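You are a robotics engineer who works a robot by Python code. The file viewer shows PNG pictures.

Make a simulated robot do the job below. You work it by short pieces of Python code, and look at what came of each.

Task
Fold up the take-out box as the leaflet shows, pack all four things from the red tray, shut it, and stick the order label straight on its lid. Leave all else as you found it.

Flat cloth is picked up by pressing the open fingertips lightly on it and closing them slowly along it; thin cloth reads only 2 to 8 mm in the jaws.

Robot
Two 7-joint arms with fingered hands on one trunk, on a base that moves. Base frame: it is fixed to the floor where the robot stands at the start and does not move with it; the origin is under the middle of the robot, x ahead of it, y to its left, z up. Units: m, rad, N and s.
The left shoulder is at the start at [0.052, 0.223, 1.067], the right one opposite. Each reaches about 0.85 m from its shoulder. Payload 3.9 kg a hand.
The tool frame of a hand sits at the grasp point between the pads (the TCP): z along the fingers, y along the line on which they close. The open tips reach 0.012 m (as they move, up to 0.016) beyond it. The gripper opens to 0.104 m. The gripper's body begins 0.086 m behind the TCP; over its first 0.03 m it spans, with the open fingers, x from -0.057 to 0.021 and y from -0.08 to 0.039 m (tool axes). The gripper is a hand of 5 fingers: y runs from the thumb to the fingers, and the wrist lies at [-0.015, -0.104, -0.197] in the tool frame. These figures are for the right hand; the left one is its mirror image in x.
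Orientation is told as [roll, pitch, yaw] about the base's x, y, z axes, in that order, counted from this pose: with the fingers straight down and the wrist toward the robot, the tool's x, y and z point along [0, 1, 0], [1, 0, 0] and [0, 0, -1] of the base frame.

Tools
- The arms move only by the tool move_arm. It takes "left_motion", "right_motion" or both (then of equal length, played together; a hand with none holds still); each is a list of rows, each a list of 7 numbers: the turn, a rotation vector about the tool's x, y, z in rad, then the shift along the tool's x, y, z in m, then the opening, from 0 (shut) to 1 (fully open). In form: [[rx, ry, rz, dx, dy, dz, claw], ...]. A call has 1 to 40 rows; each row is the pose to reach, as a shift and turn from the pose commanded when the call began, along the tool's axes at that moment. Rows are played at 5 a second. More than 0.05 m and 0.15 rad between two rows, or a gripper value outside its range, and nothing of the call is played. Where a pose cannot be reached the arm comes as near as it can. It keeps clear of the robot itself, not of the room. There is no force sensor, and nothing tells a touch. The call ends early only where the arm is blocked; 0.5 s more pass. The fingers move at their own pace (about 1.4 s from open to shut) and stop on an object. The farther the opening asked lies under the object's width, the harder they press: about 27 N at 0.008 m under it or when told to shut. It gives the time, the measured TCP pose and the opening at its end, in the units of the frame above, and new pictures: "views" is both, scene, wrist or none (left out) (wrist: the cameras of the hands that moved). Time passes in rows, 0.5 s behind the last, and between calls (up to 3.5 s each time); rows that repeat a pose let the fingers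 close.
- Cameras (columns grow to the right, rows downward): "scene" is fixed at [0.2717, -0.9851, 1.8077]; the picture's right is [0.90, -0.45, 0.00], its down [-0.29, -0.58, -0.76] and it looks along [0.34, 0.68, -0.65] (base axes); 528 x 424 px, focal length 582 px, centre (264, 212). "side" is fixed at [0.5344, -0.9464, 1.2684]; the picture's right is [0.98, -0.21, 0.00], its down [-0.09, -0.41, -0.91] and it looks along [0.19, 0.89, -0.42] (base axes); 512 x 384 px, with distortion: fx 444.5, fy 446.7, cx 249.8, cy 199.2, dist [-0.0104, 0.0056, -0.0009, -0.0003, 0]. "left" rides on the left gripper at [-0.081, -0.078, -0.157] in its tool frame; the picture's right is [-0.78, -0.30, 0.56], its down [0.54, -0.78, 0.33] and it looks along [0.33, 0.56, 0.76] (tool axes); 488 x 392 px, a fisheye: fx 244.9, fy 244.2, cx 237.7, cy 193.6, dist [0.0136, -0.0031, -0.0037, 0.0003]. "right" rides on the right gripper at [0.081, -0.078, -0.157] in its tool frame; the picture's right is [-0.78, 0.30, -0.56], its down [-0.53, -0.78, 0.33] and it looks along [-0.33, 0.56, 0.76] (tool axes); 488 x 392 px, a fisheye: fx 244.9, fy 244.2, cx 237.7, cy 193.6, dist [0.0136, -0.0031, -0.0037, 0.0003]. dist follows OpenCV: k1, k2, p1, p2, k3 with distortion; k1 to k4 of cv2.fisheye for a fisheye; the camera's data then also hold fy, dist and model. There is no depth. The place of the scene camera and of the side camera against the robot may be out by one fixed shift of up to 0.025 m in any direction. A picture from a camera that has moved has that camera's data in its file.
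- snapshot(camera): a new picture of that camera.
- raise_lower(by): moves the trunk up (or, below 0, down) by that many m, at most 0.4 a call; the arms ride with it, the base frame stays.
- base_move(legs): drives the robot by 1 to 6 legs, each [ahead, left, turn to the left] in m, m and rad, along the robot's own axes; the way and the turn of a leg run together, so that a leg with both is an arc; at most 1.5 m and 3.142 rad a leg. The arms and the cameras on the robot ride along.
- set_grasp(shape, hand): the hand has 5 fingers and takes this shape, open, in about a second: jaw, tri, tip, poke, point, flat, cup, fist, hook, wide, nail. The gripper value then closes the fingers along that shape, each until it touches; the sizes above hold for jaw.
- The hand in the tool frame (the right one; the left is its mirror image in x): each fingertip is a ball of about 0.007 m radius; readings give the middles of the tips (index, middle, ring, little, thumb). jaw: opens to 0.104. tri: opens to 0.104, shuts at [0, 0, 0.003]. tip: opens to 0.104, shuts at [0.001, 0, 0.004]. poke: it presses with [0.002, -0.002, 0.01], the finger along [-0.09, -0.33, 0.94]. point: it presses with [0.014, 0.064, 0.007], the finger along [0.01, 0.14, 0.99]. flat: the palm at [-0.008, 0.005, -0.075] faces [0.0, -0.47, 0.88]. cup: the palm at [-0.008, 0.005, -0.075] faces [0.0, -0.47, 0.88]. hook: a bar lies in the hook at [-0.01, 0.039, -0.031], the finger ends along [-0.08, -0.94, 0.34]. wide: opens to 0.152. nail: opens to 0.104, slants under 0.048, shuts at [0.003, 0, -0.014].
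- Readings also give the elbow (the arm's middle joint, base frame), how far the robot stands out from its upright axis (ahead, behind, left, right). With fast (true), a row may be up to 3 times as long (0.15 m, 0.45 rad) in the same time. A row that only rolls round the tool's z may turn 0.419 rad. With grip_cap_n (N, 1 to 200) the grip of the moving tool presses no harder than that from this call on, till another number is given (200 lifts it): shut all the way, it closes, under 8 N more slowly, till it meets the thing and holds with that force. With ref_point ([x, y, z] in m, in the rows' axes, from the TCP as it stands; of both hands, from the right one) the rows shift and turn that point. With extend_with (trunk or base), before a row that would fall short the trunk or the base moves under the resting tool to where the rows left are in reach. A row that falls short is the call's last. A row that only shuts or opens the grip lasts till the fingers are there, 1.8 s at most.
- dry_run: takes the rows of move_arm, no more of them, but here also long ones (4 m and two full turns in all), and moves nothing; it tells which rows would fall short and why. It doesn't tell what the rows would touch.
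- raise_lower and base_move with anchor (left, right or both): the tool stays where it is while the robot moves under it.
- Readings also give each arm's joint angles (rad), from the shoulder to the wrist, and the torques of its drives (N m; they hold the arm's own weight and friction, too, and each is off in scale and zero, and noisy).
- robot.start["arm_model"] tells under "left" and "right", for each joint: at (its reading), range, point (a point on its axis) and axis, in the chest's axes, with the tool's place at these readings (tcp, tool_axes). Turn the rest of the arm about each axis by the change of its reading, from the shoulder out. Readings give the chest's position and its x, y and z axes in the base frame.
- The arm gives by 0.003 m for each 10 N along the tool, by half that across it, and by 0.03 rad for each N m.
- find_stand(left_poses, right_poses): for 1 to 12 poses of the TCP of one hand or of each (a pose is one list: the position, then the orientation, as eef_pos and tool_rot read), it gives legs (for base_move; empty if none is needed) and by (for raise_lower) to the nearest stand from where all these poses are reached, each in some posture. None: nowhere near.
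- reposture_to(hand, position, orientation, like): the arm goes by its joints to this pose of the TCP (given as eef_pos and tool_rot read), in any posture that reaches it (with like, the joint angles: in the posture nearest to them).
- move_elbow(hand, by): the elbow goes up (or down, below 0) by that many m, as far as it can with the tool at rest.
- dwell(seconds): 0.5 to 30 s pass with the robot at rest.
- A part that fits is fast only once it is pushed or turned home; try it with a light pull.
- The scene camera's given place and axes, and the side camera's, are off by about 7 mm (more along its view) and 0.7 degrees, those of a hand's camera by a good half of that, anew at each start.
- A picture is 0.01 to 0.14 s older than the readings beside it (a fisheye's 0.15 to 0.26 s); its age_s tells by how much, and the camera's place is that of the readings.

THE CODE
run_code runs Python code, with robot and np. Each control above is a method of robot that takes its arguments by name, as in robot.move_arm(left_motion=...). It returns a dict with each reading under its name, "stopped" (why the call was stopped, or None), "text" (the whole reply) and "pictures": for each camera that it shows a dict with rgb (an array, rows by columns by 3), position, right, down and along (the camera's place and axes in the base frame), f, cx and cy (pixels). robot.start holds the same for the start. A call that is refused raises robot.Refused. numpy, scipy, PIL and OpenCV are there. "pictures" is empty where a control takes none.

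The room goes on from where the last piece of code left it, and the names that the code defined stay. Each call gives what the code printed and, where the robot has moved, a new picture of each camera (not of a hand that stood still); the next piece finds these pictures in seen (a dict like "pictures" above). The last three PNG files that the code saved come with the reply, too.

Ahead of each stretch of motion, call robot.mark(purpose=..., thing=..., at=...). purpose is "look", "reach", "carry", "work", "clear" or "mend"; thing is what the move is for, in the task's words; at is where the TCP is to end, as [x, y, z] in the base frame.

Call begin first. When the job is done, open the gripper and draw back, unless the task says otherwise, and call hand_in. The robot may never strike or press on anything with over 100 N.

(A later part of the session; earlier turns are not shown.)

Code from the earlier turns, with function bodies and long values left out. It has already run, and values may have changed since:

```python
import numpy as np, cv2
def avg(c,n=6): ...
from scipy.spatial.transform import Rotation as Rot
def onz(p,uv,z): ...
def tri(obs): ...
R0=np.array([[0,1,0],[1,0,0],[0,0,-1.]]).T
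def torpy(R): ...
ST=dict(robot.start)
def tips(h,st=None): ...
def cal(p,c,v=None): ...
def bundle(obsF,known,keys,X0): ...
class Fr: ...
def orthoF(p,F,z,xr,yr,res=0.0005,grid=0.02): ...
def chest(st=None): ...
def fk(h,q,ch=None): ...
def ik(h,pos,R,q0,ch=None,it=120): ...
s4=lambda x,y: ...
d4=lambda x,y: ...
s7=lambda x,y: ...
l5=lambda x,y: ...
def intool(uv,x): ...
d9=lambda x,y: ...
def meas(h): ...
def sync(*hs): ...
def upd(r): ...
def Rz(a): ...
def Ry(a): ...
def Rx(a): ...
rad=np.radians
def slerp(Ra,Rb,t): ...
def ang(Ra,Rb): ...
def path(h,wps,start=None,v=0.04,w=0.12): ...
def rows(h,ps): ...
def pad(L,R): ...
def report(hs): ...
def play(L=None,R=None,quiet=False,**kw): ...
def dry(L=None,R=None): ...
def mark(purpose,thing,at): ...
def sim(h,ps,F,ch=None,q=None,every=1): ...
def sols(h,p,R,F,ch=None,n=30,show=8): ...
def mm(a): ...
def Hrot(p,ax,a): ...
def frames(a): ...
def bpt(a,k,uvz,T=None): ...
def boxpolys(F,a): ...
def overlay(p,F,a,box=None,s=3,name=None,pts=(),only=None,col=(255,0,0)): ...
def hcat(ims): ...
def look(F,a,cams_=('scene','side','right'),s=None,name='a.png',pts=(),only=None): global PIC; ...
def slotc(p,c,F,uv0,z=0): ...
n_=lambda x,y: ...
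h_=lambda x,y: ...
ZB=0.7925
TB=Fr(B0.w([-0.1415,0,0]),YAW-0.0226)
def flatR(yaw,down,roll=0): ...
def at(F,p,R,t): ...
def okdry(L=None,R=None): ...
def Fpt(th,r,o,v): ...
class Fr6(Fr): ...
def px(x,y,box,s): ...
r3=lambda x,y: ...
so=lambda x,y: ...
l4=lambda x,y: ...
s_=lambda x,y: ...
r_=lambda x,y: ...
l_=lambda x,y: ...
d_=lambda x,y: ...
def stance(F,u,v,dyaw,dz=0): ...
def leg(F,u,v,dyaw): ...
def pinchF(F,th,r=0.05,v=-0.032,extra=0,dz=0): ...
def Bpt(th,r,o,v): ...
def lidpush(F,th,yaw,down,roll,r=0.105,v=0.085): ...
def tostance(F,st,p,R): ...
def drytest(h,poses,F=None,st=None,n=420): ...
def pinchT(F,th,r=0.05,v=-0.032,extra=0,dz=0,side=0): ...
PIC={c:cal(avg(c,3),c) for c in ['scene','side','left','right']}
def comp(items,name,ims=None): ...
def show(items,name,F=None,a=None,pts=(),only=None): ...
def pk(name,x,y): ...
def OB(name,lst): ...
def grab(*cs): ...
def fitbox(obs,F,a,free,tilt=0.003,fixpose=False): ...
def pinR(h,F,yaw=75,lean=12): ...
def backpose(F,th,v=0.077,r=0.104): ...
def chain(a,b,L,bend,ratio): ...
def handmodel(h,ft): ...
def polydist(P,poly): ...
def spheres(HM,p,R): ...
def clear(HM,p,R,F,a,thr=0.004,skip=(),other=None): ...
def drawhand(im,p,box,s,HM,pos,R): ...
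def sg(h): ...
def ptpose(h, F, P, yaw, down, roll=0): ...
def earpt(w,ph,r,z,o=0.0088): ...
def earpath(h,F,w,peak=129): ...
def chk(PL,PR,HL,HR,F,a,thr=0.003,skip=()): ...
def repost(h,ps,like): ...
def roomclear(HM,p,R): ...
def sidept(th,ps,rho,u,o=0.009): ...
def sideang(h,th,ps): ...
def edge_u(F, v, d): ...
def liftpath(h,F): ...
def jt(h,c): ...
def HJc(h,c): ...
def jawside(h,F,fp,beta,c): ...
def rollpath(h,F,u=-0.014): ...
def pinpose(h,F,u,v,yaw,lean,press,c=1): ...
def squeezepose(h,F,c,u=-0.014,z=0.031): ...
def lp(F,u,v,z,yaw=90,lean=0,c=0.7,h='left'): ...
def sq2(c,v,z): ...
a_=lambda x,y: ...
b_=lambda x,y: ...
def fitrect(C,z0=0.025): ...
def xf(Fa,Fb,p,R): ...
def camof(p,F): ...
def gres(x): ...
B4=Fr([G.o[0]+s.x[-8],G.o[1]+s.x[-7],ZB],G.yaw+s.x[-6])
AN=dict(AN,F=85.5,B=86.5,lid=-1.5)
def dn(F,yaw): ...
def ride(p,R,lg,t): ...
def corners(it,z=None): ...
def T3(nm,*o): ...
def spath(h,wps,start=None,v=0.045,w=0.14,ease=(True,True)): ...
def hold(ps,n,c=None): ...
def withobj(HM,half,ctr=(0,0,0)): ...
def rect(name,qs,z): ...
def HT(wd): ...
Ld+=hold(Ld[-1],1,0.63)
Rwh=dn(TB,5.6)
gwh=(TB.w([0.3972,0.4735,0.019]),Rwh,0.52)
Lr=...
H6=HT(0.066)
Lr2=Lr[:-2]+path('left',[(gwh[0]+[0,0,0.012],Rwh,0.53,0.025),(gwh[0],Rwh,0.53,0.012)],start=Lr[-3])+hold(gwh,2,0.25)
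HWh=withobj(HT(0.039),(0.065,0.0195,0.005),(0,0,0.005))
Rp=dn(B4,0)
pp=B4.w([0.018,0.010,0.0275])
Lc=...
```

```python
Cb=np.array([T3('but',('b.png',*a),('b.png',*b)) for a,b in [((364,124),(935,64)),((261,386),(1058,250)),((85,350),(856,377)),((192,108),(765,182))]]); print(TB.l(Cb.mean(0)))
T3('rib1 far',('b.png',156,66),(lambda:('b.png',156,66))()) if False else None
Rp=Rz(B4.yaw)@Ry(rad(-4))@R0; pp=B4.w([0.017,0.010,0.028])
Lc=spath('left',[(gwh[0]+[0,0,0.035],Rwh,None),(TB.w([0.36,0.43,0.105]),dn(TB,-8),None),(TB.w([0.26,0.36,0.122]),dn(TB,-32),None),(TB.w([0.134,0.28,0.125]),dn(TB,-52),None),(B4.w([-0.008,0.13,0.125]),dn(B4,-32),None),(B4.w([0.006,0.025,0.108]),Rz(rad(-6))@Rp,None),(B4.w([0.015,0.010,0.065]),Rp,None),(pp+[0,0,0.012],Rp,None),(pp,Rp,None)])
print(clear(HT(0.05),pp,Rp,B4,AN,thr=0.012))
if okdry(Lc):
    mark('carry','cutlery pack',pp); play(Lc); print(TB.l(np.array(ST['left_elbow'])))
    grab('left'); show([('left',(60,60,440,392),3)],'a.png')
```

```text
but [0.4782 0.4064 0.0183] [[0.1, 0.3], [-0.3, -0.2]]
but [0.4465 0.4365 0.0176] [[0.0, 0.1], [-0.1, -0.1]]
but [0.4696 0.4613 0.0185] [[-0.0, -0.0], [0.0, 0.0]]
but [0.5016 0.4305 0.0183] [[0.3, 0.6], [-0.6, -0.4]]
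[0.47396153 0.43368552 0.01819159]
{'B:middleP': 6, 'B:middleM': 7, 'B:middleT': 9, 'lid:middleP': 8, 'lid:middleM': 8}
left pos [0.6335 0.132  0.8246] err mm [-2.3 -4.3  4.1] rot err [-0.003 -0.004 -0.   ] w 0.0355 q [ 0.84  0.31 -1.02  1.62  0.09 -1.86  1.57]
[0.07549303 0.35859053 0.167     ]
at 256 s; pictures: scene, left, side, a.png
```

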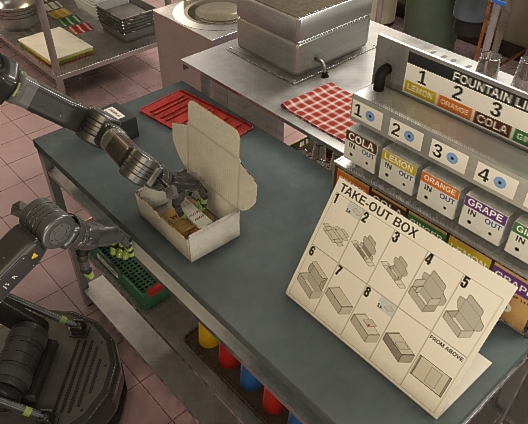

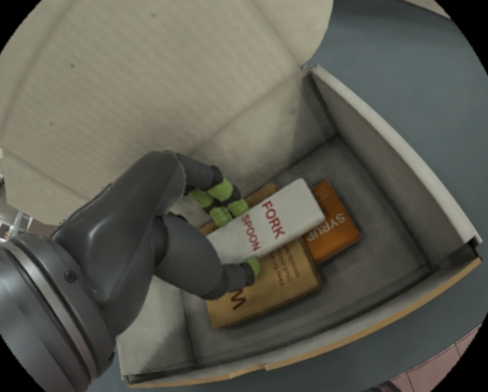

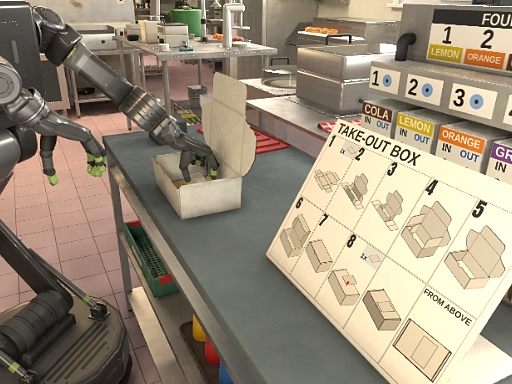

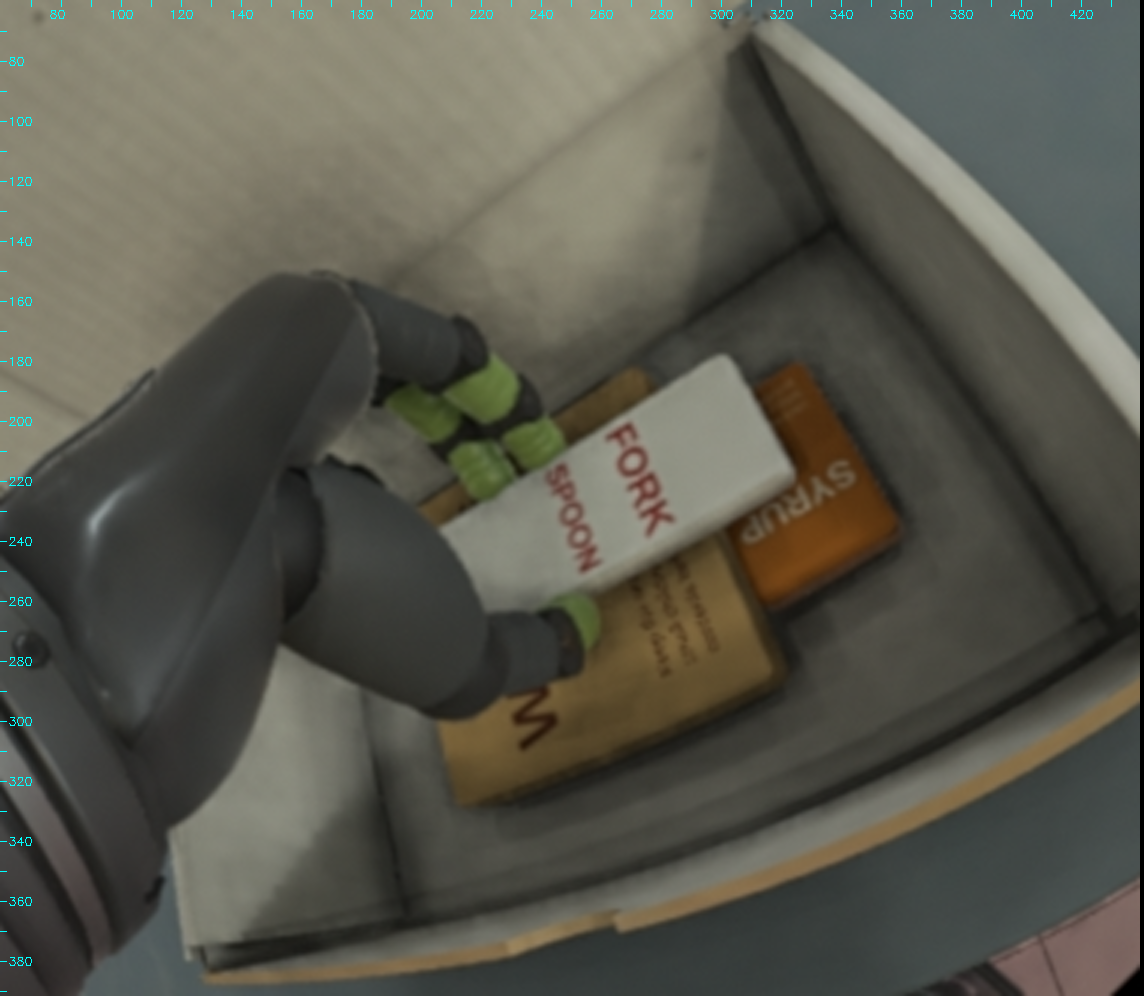

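```python
X,r=tri([pk('b.png',156,66),(PIC['l4'],np.array([240.3,137.3]))]);print('rib1',TB.l(X),r)
X,r=tri([pk('b.png',62,146),(PIC['l4'],np.array([234.0,158.2]))]);print('rib2',TB.l(X),r)
T3('but bottom',('b.png',272,412),('b.png',1070,285))
pr=pp+[0,0,0.003]
Ld=[(pr,Rp,0.47)]*2
def leanR(F,yaw,ln): return dn(F,yaw)@Rot.from_rotvec([0,rad(ln),0]).as_matrix()
Rb=leanR(TB,46.3,7); print('x axis z comp (little side up if >0)',Rb[2,0])
gb=(TB.w([0.4738,0.4338,0.0192])+dn(TB,46.3)[:,0]*0.004,Rb,0.5)
Lr=spath('left',[(pp+[0,0,0.04]+B4.R@[-0.003,0,0],Rp,None),(B4.w([0.004,0.03,0.108]),Rz(rad(-8))@Rp,None),(B4.w([-0.008,0.13,0.122]),dn(B4,-32),None),(TB.w([0.14,0.277,0.122]),dn(TB,-50),0.5),(TB.w([0.28,0.355,0.12]),dn(TB,-15),None),(TB.w([0.41,0.41,0.10]),leanR(TB,28,5),None),(gb[0]+[0,0,0.04],Rb,0.5)],start=Ld[-1])
H5=HT(0.05)
print(len(Lr),[(i,clear(H5,p,R,B4,AN,thr=0.012)) for i,(p,R,c) in enumerate(Lr) if clear(H5,p,R,B4,AN,thr=0.012)],min(roomclear(H5,p,R)[1] for p,R,c in Lr))
sim('left',Lr,TB,every=4); print(okdry(Ld+Lr))
```

```text
rib1 [0.52594168 0.43632074 0.0096246 ] [array([0.2, 0.5]), array([-0.5, -0.3])]
rib2 [0.52469557 0.45968343 0.00716035] [array([0.3, 0.7]), array([-0.7, -0.5])]
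but bottom [0.4464 0.4384 0.011 ] [[0.0, 0.1], [-0.1, -0.0]]
x axis z comp (little side up if >0) 0.12186934340514748
22 [(0, {'B:middleM': 10, 'B:middleT': 11, 'lid:middleP': 9, 'lid:middleM': 9})] 0.106
0 e0.000 [ 0.86  0.32 -1.    1.65  0.12 -1.9   1.55] tcp [0.147 0.047 0.051] wr [0.029 0.065 0.241] el [0.081 0.356 0.175]
4 e0.000 [ 0.77  0.69 -0.82  2.2   0.43 -1.84  1.2 ] tcp [0.125 0.142 0.121] wr [0.037 0.205 0.317] el [0.12  0.471 0.197]
8 e0.000 [ 0.23  1.55 -0.46  2.43  0.79 -1.04  1.08] tcp [0.151 0.297 0.122] wr [0.087 0.381 0.319] el [0.093 0.679 0.372]
12 e0.000 [ 0.24  1.55 -0.41  2.1   0.82 -1.14  1.27] tcp [0.284 0.357 0.12 ] wr [0.186 0.396 0.317] el [0.093 0.679 0.374]
16 e0.000 [ 0.51  1.19 -0.43  1.71  0.62 -1.59  1.29] tcp [0.376 0.396 0.108] wr [0.276 0.368 0.307] el [0.114 0.623 0.277]
20 e0.000 [ 0.86  0.9  -0.55  1.03  0.34 -1.63  1.33] tcp [0.464 0.434 0.065] wr [0.395 0.355 0.262] el [0.143 0.523 0.251]
21 e0.000 [ 0.89  0.87 -0.56  0.94  0.32 -1.61  1.33] tcp [0.471 0.437 0.059] wr [0.405 0.355 0.257] el [0.146 0.511 0.252]
True
at 256 s; pictures: scene, side
```

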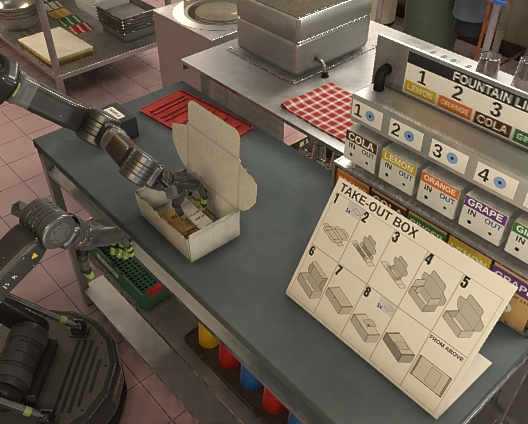

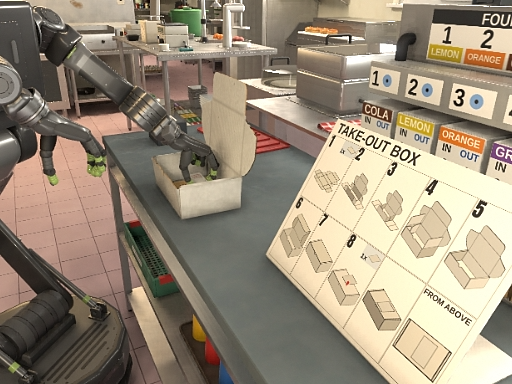

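```python
play(Ld,quiet=True); mark('reach','butter',gb[0]); play(Lr)
grab('left','scene'); PIC['l6']=PIC['left']
show([('left',(160,140,380,360),4),('scene',(125,150,255,270),4)],'a.png',B4,AN,pts=Cb,only=['F','B','SL','SR'])
```

```text
left pos [0.8476 0.5926 0.8519] err mm [-0.9 -2.5  0.2] rot err [-0.001 -0.003 -0.002] w 0.0514 q [ 0.91  0.92 -0.65  0.99  0.39 -1.63  1.39]
at 263 s; pictures: scene, left, side, a.png
```

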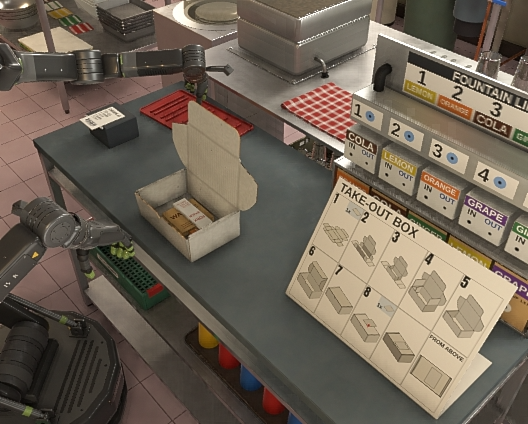

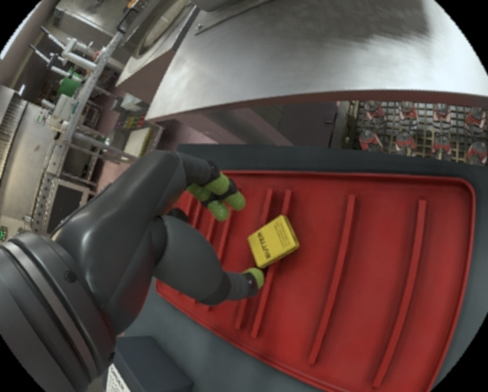

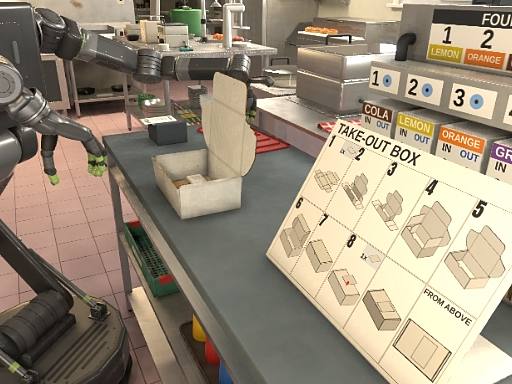

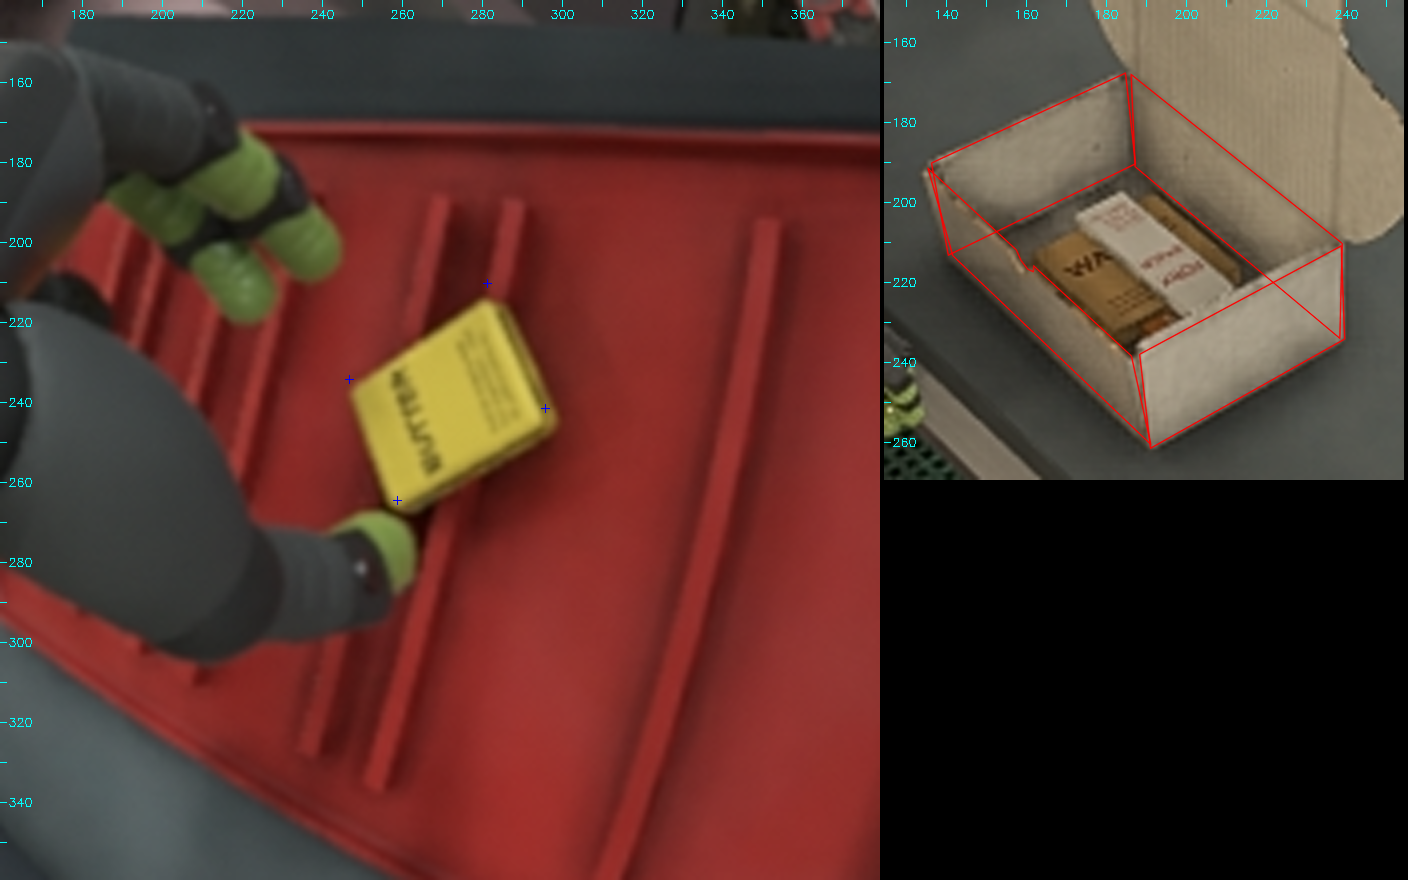

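```python
Cb=np.array([T3('but',('b.png',*a),('b.png',*b),('a.png',*c)) for a,b,c in [((364,124),(935,64),(546,416)),((261,386),(1058,250),(392,508)),((85,350),(856,377),(348,390)),((192,108),(765,182),(487,294))]]); cb=TB.l(Cb.mean(0)); print(cb)
c6=rect('a.png',[(546,416),(392,508),(348,390),(487,294)],cb[2])
gb=(TB.w([c6[0],c6[1],0.0195])+dn(TB,46.3)[:,0]*0.004,Rb,0.48)
Lg=path('left',[(gb[0]+[0,0,0.01],Rb,0.48,0.03),(gb[0],Rb,0.48,0.01)])+hold(gb,2,0.2)
play(Lg); print(ST['left_fingertips'],TB.l(tips('left')).round(4))
grab('left'); show([('left',(170,150,330,310),5)],'c.png')
```

```text
but [0.4774 0.4062 0.0187] [[0.5, 0.5], [0.4, -0.5], [-0.5, -1.0]]
but [0.4452 0.4365 0.019 ] [[-0.3, 0.6], [0.6, -0.7], [0.1, -0.8]]
but [0.4681 0.4608 0.0194] [[0.2, 0.5], [1.2, -0.6], [-0.5, -1.3]]
but [0.5001 0.4303 0.019 ] [[0.5, 1.0], [0.3, -0.9], [-0.6, -1.3]]
[0.47270486 0.43344824 0.01901786]
0.01901785942379297 [0.4718 0.4327 0.019 ] e1 0.0445 -43.8 e2 0.0328 -133.2
left pos [0.8448 0.5917 0.8133] err mm [-2.1 -1.8  1.3] rot err [-0.    -0.002 -0.002] w 0.0315 q [ 0.86  0.88 -0.65  0.93  0.38 -1.55  1.42]
[[-0.0089, 0.022, 0.0042], [0.009, 0.0225, 0.0029], [0.0257, -0.0068, -0.063], [0.0364, -0.0063, -0.0682], [-0.0002, -0.022, 0.0019]] [[0.4877 0.4443 0.0156]
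 [0.4753 0.4569 0.019 ]
 [0.4487 0.4417 0.0864]
 [0.4418 0.449  0.0929]
 [0.4512 0.4184 0.0189]]
at 266 s; pictures: scene, left, side, c.png
```

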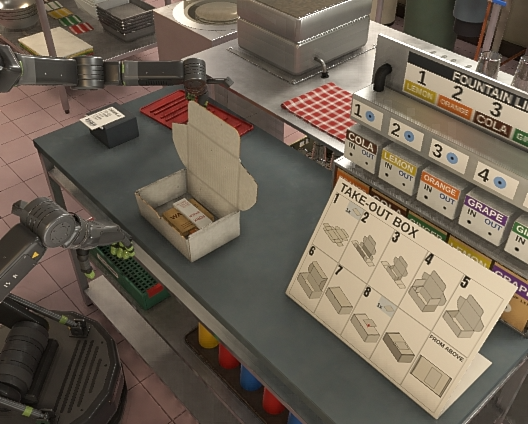

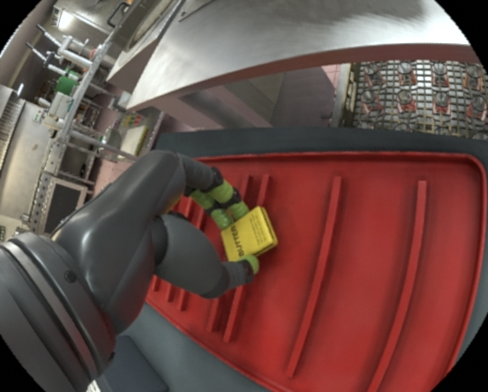

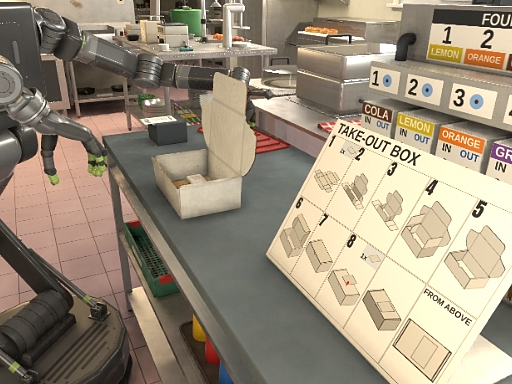

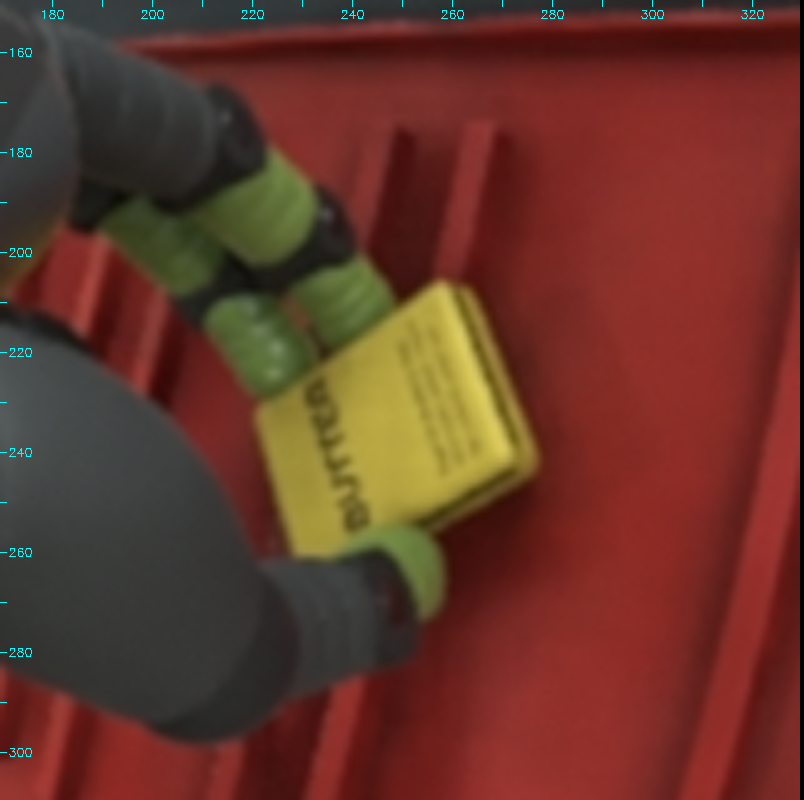

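```python
pm,Rm=meas('left'); C=np.array([onz(*pk('c.png',*q),ZB+0.019) for q in [(446,279),(516,456),(254,410)]]); print(TB.l(C).round(4),((C-pm)@Rm).round(4))
mark('carry','butter',B4.w([-0.025,0.015,0.031]))
L=spath('left',[(gb[0]+[0,0,0.012],Rb,None),(gb[0]+[0,0,0.045]+TB.R@[-0.012,-0.004,0],leanR(TB,40,7),None)],v=0.025,ease=(True,False))
play(L); print(ST['left_fingertips']); grab('left'); show([('left',(170,150,330,310),5)],'c.png')
```

```text
[[0.4974 0.4272 0.019 ]
 [0.4748 0.4048 0.019 ]
 [0.4667 0.4592 0.019 ]] [[-0.0272  0.0164 -0.0015]
 [-0.0264 -0.0155 -0.0014]
 [ 0.0167  0.0182  0.0038]]
left pos [0.8356 0.5852 0.8594] err mm [-0.7 -1.4  2.4] rot err [ 0.001 -0.004  0.004] w 0.0315 q [ 0.83  0.97 -0.63  1.14  0.44 -1.63  1.36]
[[-0.0089, 0.022, 0.0042], [0.009, 0.0225, 0.0029], [0.0257, -0.0036, -0.0666], [0.0378, -0.0055, -0.0702], [-0.0002, -0.022, 0.0019]]
at 267 s; pictures: scene, left, side, c.png
```

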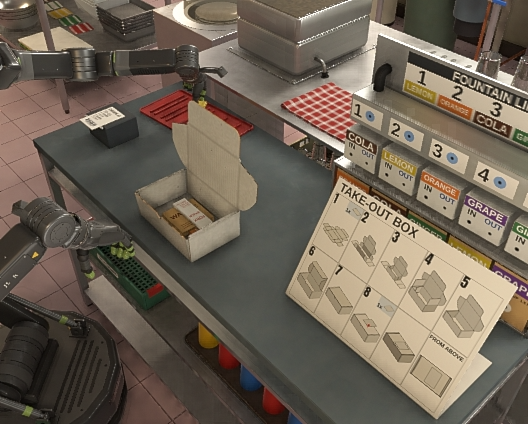

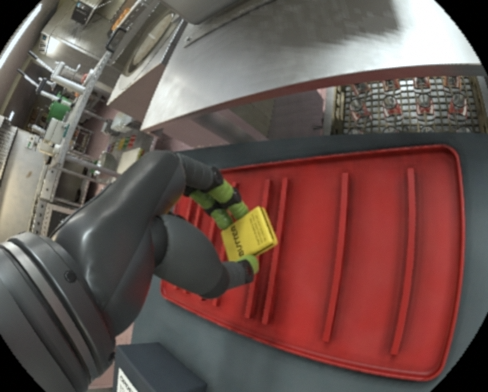

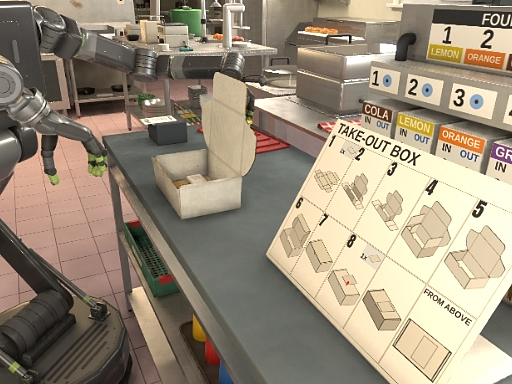

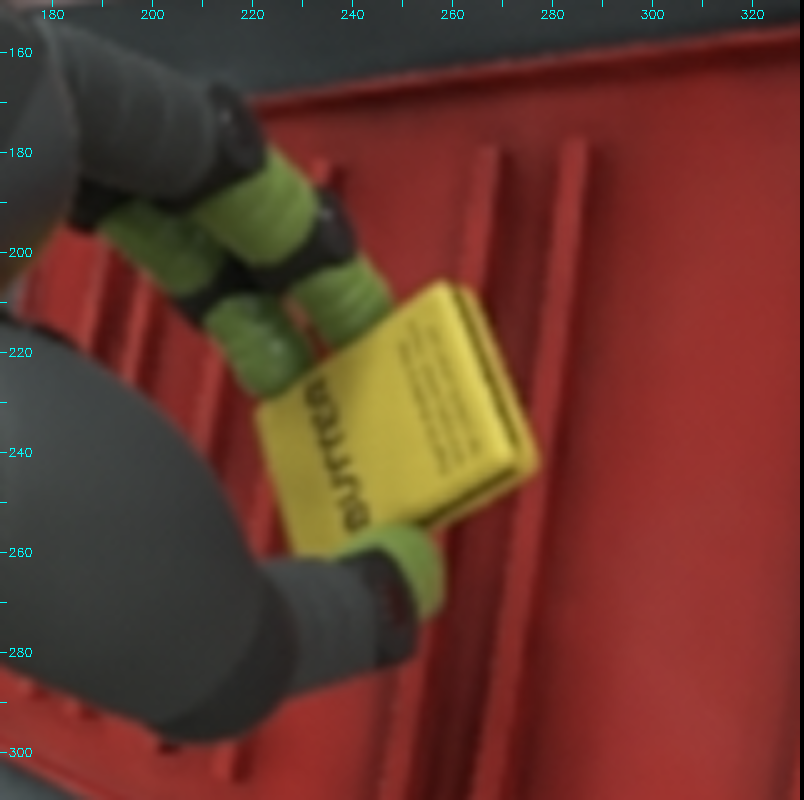

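```python
print('white',[B4.l(onz(*pk('a.png',*q),ZB+0.029)).round(4) for q in [(1076,211),(1127,191),(1180,310)]],'waffle',B4.l(onz(*pk('a.png',1034,254),ZB+0.019)).round(4))
HB=withobj(HT(0.033),(0.022,0.0165,0.004),(-0.005,0,0.006))
Rp=leanR(B4,-90,7); pp=B4.w([-0.026,0.014,0.031])
Lc=spath('left',[(TB.w([0.39,0.39,0.105]),leanR(TB,10,7),None),(TB.w([0.27,0.345,0.12]),leanR(TB,-32,7),None),(TB.w([0.14,0.275,0.122]),leanR(TB,-72,7),None),(B4.w([-0.012,0.12,0.12]),Rp,None),(B4.w([-0.026,0.02,0.10]),Rp,None),(pp+[0,0,0.03],Rp,None)])
print(len(Lc),[(i,clear(HB,p,R,B4,AN,thr=0.02)) for i,(p,R,c) in enumerate(Lc) if clear(HB,p,R,B4,AN,thr=0.02)],clear(HB,pp,Rp,B4,AN,thr=0.02))
sim('left',Lc,TB,every=4)
if okdry(Lc):
    play(Lc); grab('left'); show([('left',(100,100,420,392),3)],'a.png')
```

```text
white [array([-0.0022,  0.0686,  0.029 ]), array([0.0356, 0.0641, 0.029 ]), array([-0.0062, -0.0559,  0.029 ])] waffle [-0.0418  0.0602  0.019 ]
22 [] {'base:indexT': 18, 'base:thumbT': 20, 'base:obj': 18}
0 e0.000 [ 0.81  1.   -0.63  1.2   0.46 -1.61  1.33] tcp [0.45  0.426 0.071] wr [0.371 0.357 0.268] el [0.141 0.554 0.26 ]
4 e0.000 [ 0.6   1.25 -0.58  1.73  0.66 -1.48  1.16] tcp [0.377 0.384 0.108] wr [0.274 0.366 0.305] el [0.12  0.627 0.295]
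8 e0.000 [ 0.42  1.52 -0.58  2.09  0.82 -1.13  1.01] tcp [0.287 0.352 0.119] wr [0.19  0.39  0.317] el [0.098 0.675 0.364]
12 e0.000 [ 0.36  1.65 -0.62  2.37  0.85 -0.87  0.79] tcp [0.173 0.312 0.122] wr [0.11  0.395 0.319] el [0.089 0.686 0.4  ]
16 e0.000 [ 0.62  1.04 -0.63  2.21  1.02 -1.21  0.12] tcp [0.125 0.184 0.121] wr [0.111 0.288 0.318] el [0.124 0.581 0.245]
20 e0.000 [ 0.78  0.61 -0.84  1.87  0.81 -1.25  0.05] tcp [0.105 0.053 0.072] wr [0.098 0.157 0.27 ] el [0.115 0.449 0.188]
21 e0.000 [ 0.76  0.61 -0.85  1.86  0.8  -1.22  0.05] tcp [0.105 0.052 0.061] wr [0.098 0.157 0.259] el [0.113 0.45  0.184]
left pos [0.5928 0.1287 0.8529] err mm [-0.2 -1.4 -0.6] rot err [-0.001 -0.001  0.002] w 0.0317 q [ 0.79  0.62 -0.89  1.86  0.8  -1.2   0.08]
at 273 s; pictures: scene, left, side, a.png
```

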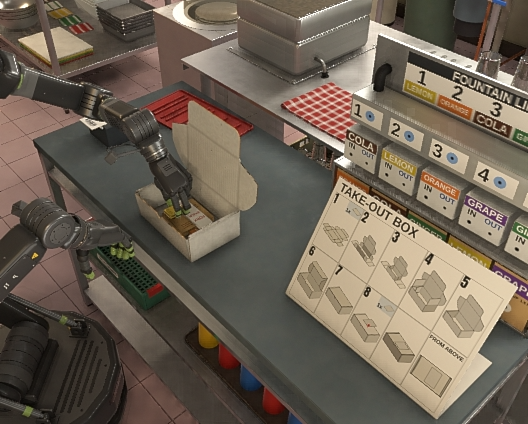

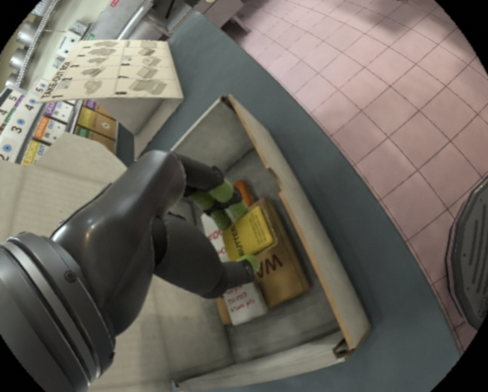

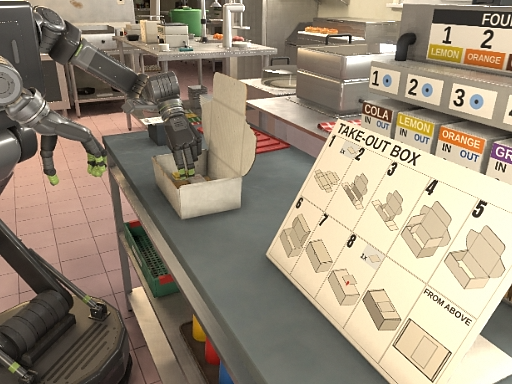

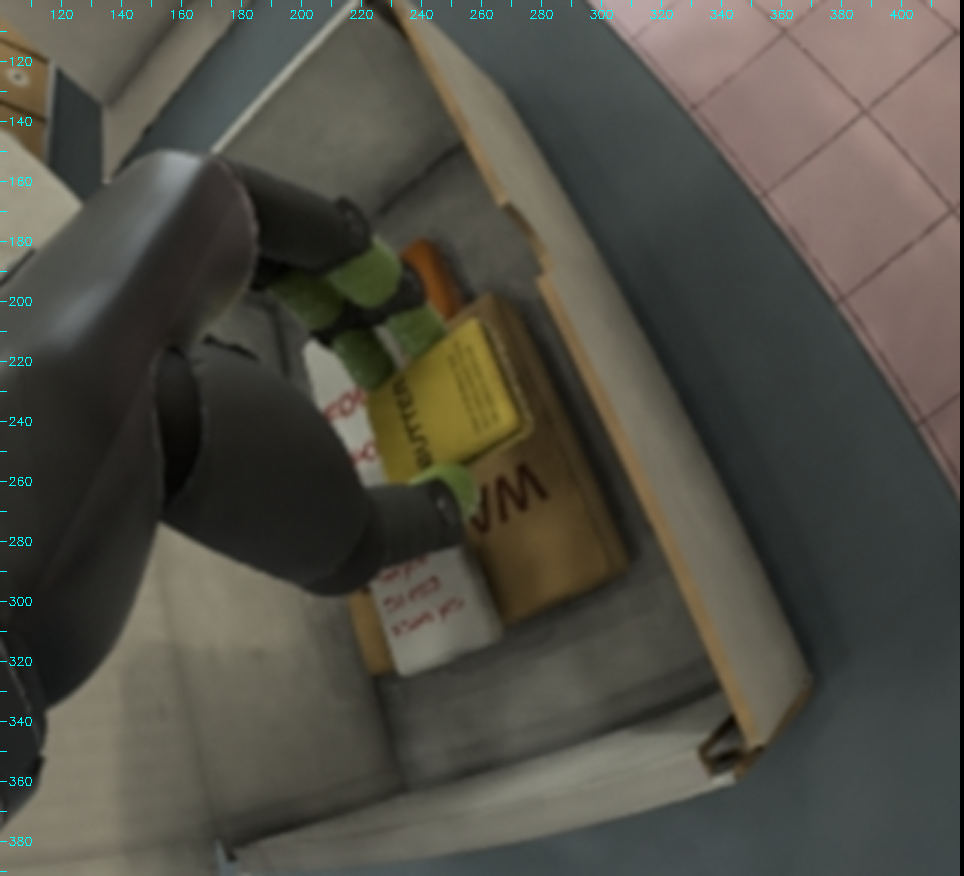

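```python
wf=B4.l(onz(*pk('a.png',487,632),ZB+0.030)); print('white front-left',wf.round(4),'waffle FL',B4.l(onz(*pk('a.png',613,568),ZB+0.020)).round(4))
uu=min(wf[0],-0.003)-0.003-0.0175; print(uu)
pp=B4.w([max(uu,-0.028),0.014,0.0325])
Ld=path('left',[(pp+[0,0,0.008],Rp,None,0.025),(pp,Rp,None,0.008)]); Ld+=hold(Ld[-1],2,0.47)
play(Ld); grab('left'); show([('left',(100,100,420,392),3)],'b.png')
```

```text
white front-left [-0.0038  0.0693  0.03  ] waffle FL [-0.0433  0.0665  0.02  ]
-0.024275946074098515
left pos [0.5944 0.1306 0.8263] err mm [-0.3  0.1  1.3] rot err [-0.001 -0.001  0.002] w 0.0486 q [ 0.75  0.62 -0.9   1.81  0.78 -1.14  0.05]
at 275 s; pictures: scene, left, side, b.png
```

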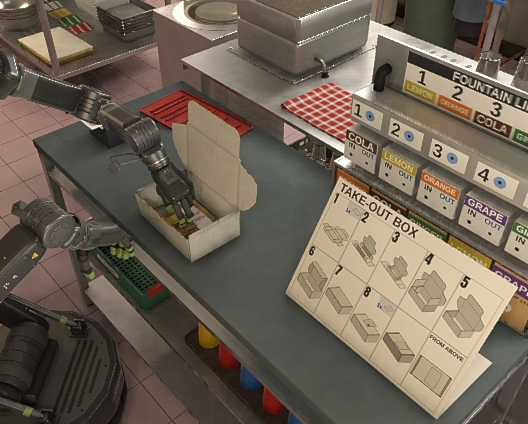

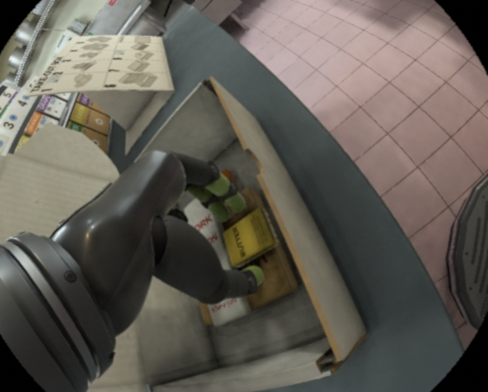

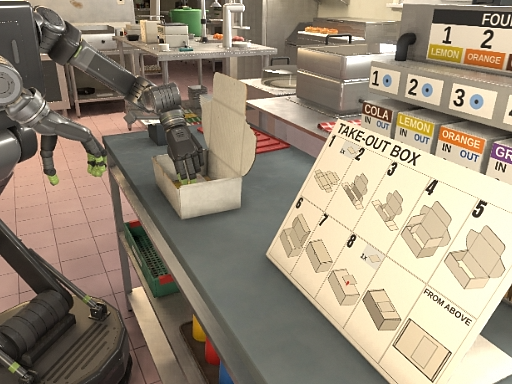

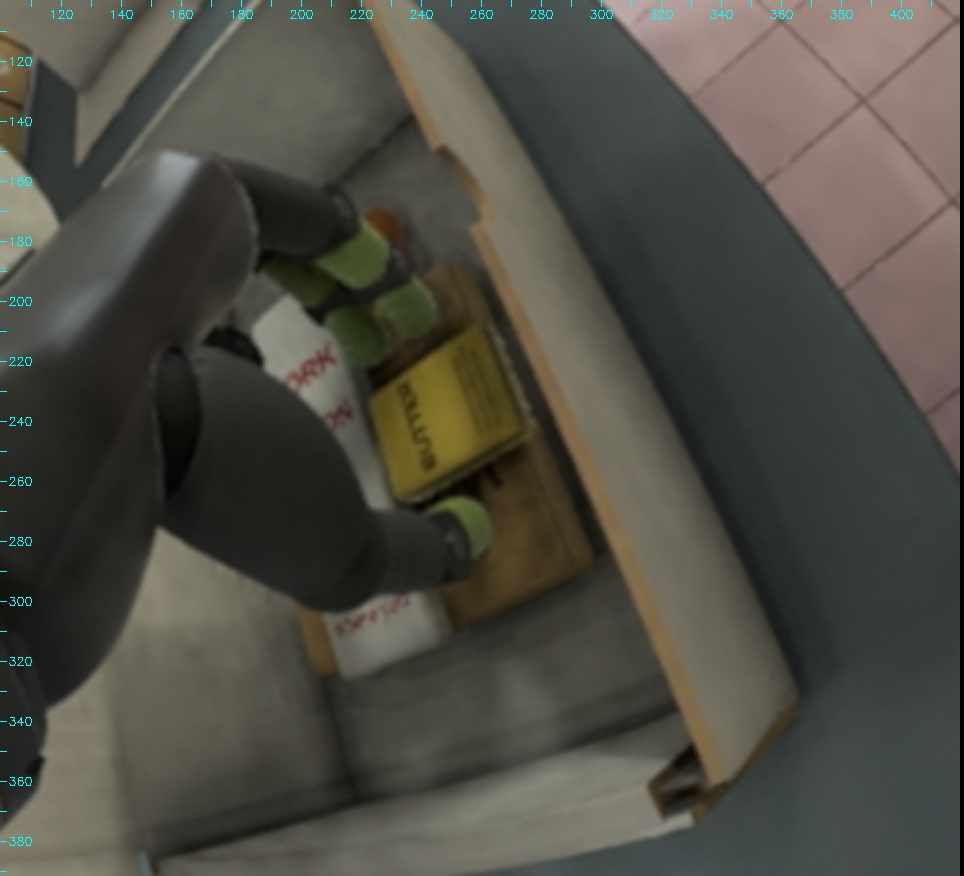

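```python
PIC['side8']=cal(avg('side',8),'side'); PIC['scene8']=cal(avg('scene',8),'scene')
show([('side8',(265,195,400,320),5),('scene8',(280,235,400,360),5)],'a.png')
show([('side8',(365,190,512,384),5),('scene8',(370,260,500,424),5)],'b.png')
```

```text
at 275 s; pictures: a.png, b.png
```

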